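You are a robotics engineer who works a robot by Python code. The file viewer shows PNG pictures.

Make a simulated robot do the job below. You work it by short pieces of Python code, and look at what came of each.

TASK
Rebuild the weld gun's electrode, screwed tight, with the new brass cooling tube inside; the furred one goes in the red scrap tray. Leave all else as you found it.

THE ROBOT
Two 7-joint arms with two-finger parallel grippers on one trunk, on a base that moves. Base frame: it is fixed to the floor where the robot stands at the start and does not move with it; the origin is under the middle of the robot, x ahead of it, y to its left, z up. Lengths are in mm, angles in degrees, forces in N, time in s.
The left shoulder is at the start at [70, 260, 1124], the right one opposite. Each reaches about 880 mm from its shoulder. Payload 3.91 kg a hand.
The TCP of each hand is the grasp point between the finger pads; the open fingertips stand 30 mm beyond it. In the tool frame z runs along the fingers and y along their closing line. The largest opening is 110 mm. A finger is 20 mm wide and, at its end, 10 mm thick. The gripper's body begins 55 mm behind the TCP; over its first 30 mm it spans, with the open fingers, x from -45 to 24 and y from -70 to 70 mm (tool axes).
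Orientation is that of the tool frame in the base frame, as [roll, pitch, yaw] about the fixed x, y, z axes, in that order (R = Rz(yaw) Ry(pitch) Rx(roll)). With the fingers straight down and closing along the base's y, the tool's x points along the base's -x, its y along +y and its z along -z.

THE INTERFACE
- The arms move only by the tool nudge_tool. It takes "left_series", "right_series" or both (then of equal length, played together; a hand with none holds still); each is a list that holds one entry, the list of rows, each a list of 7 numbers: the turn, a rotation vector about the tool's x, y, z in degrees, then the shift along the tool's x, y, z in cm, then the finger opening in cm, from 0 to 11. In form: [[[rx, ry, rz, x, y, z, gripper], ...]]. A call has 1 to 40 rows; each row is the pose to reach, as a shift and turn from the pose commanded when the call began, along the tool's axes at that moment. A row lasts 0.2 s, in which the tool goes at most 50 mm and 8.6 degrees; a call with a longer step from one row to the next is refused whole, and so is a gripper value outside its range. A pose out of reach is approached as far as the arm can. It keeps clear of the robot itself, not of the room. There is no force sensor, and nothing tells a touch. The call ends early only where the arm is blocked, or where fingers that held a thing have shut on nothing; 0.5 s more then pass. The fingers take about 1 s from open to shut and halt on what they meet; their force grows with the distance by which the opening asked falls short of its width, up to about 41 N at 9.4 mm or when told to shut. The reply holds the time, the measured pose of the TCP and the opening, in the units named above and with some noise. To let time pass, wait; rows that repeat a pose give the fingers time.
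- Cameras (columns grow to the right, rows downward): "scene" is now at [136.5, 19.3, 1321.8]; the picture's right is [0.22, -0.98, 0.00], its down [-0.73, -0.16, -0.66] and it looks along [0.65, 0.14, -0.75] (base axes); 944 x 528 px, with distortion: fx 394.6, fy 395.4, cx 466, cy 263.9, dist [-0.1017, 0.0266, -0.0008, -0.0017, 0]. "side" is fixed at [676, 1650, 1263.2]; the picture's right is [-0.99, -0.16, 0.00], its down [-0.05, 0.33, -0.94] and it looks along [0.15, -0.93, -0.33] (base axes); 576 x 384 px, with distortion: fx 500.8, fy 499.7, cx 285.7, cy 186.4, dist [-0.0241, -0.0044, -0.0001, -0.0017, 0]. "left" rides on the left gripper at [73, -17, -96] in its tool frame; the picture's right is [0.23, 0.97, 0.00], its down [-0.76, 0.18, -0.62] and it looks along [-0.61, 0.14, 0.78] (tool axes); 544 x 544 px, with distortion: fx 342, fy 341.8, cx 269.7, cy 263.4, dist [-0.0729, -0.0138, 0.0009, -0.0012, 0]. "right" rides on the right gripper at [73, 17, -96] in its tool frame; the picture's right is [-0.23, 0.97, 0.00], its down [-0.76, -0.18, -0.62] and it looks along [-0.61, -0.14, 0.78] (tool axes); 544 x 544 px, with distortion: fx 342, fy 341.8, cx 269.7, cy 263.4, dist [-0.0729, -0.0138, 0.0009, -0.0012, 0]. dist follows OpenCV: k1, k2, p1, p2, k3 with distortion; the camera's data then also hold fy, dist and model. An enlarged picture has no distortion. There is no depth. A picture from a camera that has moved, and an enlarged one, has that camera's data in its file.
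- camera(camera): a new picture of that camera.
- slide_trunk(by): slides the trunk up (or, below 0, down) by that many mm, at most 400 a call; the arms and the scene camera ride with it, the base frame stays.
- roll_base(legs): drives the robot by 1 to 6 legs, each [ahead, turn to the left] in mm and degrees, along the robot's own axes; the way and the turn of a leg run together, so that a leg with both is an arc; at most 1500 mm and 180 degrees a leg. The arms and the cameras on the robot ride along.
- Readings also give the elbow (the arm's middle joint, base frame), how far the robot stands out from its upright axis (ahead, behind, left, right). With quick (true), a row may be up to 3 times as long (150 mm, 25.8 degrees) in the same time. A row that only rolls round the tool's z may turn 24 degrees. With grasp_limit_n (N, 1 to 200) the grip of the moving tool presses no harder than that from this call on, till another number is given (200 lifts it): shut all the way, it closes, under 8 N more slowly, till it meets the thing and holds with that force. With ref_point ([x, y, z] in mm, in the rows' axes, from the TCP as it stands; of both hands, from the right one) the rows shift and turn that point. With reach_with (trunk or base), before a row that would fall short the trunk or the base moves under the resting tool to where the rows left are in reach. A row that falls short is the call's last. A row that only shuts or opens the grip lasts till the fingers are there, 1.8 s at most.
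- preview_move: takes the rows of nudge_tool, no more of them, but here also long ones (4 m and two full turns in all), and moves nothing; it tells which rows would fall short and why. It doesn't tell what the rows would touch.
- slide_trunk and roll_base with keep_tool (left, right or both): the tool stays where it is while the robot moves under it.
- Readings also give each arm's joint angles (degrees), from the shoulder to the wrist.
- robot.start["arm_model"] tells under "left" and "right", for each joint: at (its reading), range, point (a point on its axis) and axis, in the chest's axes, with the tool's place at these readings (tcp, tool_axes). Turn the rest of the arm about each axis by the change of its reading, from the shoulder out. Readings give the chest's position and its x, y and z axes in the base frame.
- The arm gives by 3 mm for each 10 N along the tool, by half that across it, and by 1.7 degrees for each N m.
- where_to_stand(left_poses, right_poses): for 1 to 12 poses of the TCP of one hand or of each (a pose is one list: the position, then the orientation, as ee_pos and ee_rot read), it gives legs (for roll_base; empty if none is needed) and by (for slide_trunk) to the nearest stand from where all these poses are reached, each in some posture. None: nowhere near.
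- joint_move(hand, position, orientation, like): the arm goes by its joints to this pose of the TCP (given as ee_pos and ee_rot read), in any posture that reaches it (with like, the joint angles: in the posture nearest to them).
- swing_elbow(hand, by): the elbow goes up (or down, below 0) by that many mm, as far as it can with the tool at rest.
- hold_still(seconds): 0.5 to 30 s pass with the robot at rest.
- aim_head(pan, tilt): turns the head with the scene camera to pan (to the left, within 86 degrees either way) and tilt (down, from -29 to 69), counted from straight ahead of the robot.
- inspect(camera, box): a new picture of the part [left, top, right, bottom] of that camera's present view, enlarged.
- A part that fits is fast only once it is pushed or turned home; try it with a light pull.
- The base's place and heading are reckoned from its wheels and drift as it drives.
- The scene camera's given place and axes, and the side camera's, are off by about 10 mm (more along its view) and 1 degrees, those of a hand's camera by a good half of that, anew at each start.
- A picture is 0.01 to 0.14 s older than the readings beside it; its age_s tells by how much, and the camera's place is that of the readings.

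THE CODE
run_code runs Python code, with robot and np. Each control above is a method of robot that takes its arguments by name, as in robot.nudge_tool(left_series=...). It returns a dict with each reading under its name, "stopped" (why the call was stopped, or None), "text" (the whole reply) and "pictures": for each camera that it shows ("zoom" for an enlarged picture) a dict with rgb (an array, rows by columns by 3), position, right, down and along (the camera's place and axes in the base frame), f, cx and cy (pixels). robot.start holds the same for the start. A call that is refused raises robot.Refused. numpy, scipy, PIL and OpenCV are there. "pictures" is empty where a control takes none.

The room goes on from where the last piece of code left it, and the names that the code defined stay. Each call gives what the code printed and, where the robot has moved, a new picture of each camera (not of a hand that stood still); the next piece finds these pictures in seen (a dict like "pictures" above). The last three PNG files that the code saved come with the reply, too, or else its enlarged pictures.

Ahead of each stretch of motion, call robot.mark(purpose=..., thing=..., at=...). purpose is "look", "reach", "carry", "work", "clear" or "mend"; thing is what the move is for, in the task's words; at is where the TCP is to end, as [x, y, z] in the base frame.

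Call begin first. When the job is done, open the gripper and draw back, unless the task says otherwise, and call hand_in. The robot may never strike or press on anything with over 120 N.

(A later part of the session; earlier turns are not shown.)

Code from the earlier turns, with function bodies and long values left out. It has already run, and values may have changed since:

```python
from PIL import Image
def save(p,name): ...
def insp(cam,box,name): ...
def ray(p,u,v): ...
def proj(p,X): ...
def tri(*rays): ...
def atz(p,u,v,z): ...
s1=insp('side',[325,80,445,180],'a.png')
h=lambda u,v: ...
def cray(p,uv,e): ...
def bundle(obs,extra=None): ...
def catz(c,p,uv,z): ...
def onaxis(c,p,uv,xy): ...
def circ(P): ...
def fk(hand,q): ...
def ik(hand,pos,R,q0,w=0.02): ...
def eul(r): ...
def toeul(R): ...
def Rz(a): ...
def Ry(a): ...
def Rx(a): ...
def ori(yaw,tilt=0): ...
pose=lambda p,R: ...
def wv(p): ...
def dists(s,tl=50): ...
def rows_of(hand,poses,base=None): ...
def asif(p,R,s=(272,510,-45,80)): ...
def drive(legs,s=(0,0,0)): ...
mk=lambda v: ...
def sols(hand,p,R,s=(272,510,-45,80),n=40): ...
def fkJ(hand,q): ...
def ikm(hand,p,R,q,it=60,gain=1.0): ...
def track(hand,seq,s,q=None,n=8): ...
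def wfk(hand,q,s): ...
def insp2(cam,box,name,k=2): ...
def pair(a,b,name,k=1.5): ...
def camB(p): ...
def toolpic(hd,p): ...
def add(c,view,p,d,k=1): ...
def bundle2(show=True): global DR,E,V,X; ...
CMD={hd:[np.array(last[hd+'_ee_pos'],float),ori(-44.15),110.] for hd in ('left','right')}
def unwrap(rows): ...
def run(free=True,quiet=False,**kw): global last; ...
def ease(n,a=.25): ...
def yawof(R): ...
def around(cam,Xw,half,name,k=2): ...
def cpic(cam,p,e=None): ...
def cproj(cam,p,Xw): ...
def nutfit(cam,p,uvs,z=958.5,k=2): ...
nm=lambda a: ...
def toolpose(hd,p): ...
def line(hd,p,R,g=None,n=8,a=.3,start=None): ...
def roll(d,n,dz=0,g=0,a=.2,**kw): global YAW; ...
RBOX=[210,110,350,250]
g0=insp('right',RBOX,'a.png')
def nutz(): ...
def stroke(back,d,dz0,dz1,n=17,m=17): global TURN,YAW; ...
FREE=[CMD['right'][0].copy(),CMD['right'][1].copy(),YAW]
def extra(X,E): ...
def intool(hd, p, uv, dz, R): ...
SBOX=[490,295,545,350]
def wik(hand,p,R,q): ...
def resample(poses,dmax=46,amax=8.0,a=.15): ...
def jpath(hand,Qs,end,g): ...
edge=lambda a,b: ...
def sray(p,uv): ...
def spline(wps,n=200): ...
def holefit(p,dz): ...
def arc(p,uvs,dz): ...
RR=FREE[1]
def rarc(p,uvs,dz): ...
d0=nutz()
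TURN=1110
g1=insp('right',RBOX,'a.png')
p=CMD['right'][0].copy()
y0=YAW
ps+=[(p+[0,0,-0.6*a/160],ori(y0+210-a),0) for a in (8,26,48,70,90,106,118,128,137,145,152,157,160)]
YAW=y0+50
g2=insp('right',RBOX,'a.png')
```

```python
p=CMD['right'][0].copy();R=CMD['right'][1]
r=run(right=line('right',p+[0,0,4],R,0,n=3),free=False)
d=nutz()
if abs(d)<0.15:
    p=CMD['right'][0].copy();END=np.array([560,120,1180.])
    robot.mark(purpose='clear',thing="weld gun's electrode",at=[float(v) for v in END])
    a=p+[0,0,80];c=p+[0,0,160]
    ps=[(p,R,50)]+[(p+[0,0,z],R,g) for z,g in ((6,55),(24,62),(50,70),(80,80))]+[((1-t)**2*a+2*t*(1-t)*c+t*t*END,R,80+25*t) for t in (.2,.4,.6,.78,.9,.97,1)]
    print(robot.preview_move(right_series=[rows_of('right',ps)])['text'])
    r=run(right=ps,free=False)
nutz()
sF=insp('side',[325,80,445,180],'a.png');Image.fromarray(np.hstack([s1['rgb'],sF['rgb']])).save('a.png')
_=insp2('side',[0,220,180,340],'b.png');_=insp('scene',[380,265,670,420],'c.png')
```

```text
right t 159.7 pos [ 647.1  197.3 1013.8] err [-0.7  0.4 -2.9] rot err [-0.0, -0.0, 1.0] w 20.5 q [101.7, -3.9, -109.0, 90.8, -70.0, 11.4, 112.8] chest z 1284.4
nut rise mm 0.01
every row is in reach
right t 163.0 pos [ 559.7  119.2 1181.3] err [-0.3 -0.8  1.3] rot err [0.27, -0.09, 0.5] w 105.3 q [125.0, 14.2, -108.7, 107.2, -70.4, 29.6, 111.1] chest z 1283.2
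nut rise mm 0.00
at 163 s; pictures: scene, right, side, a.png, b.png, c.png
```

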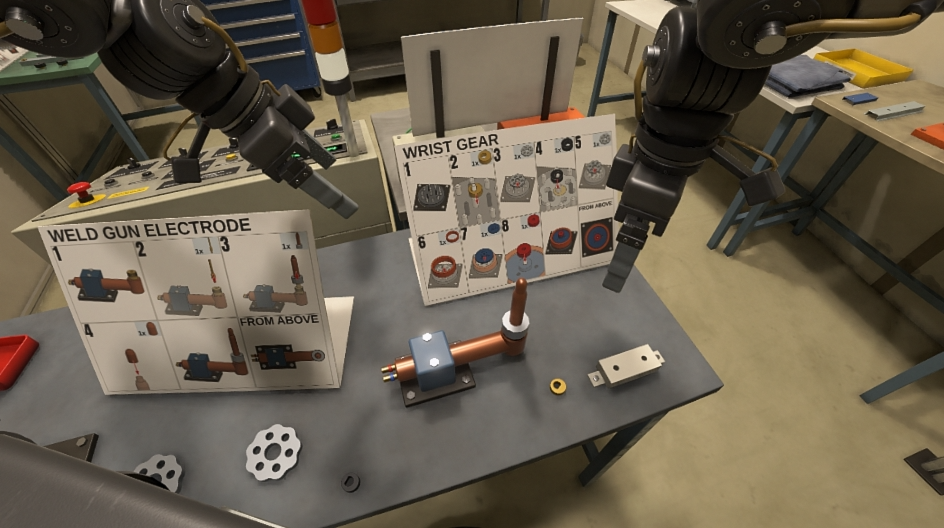

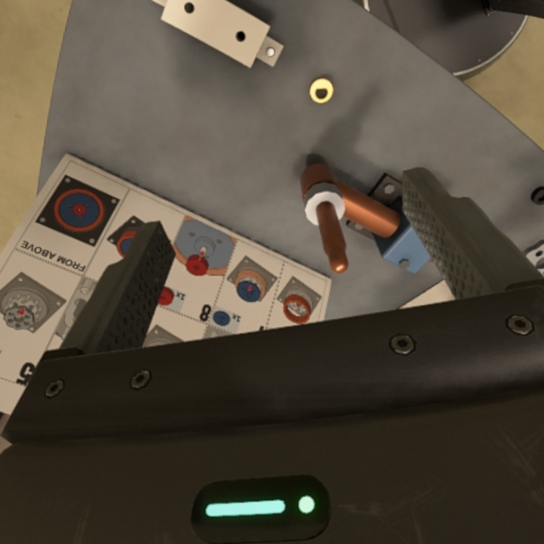

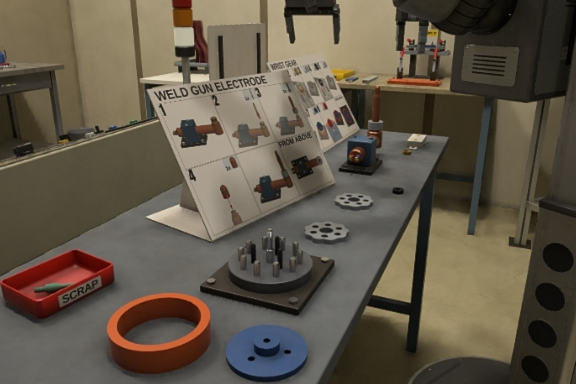

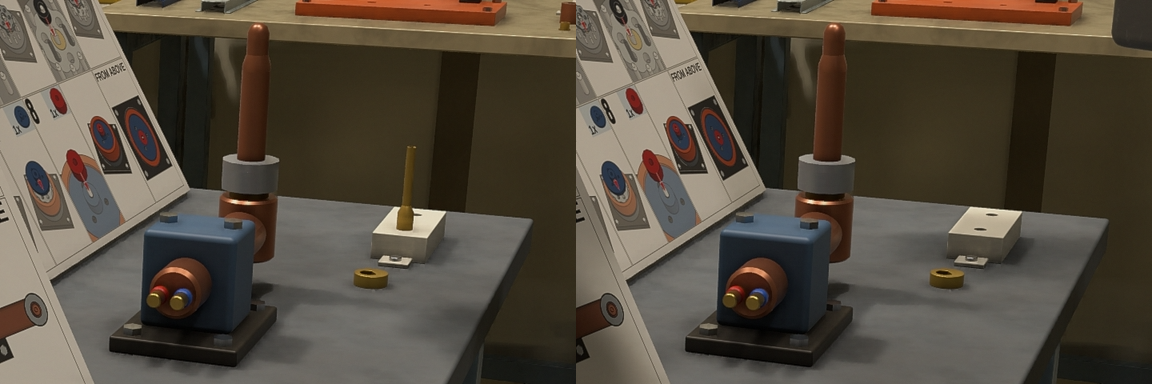

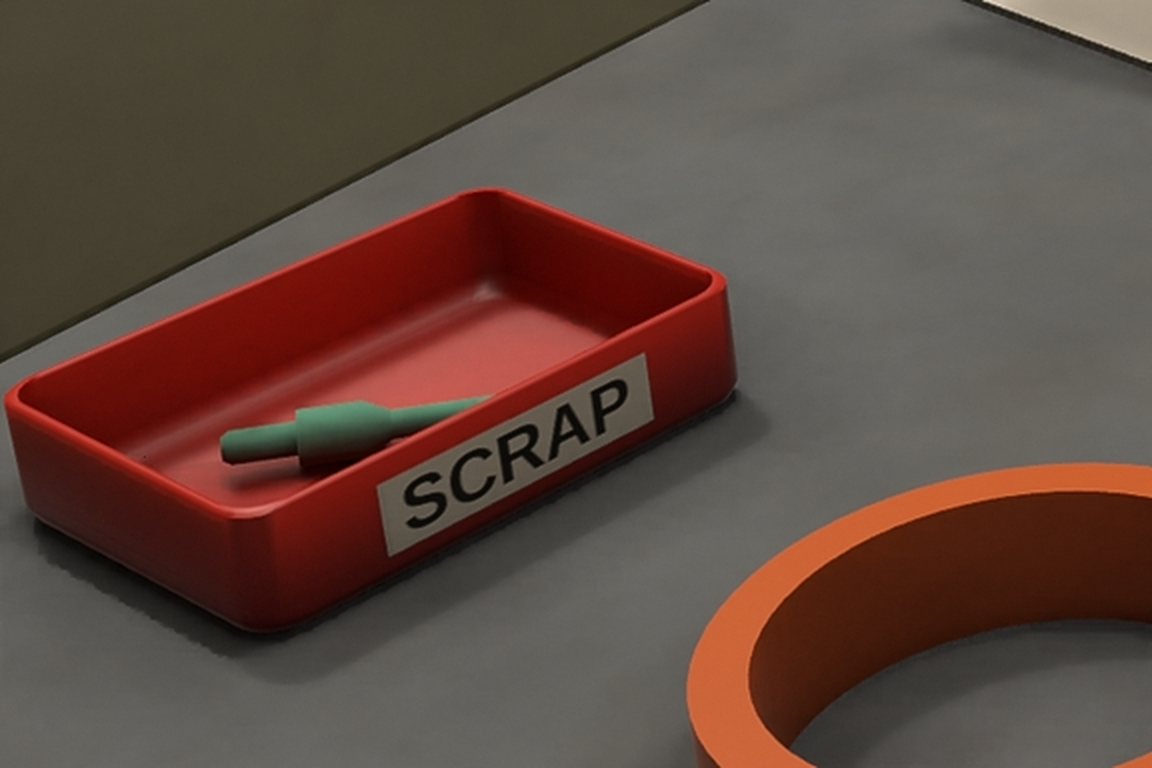

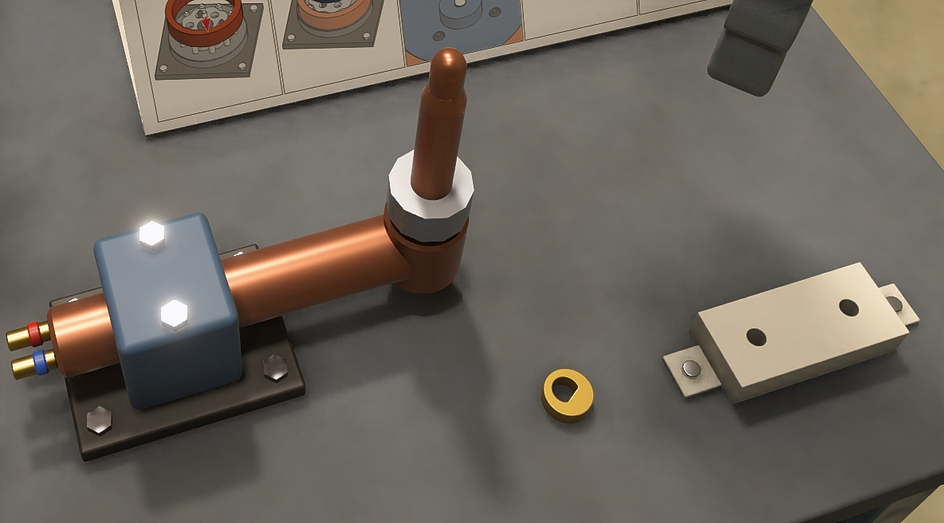

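Request:
hand_in()

```text
Handed in.
```

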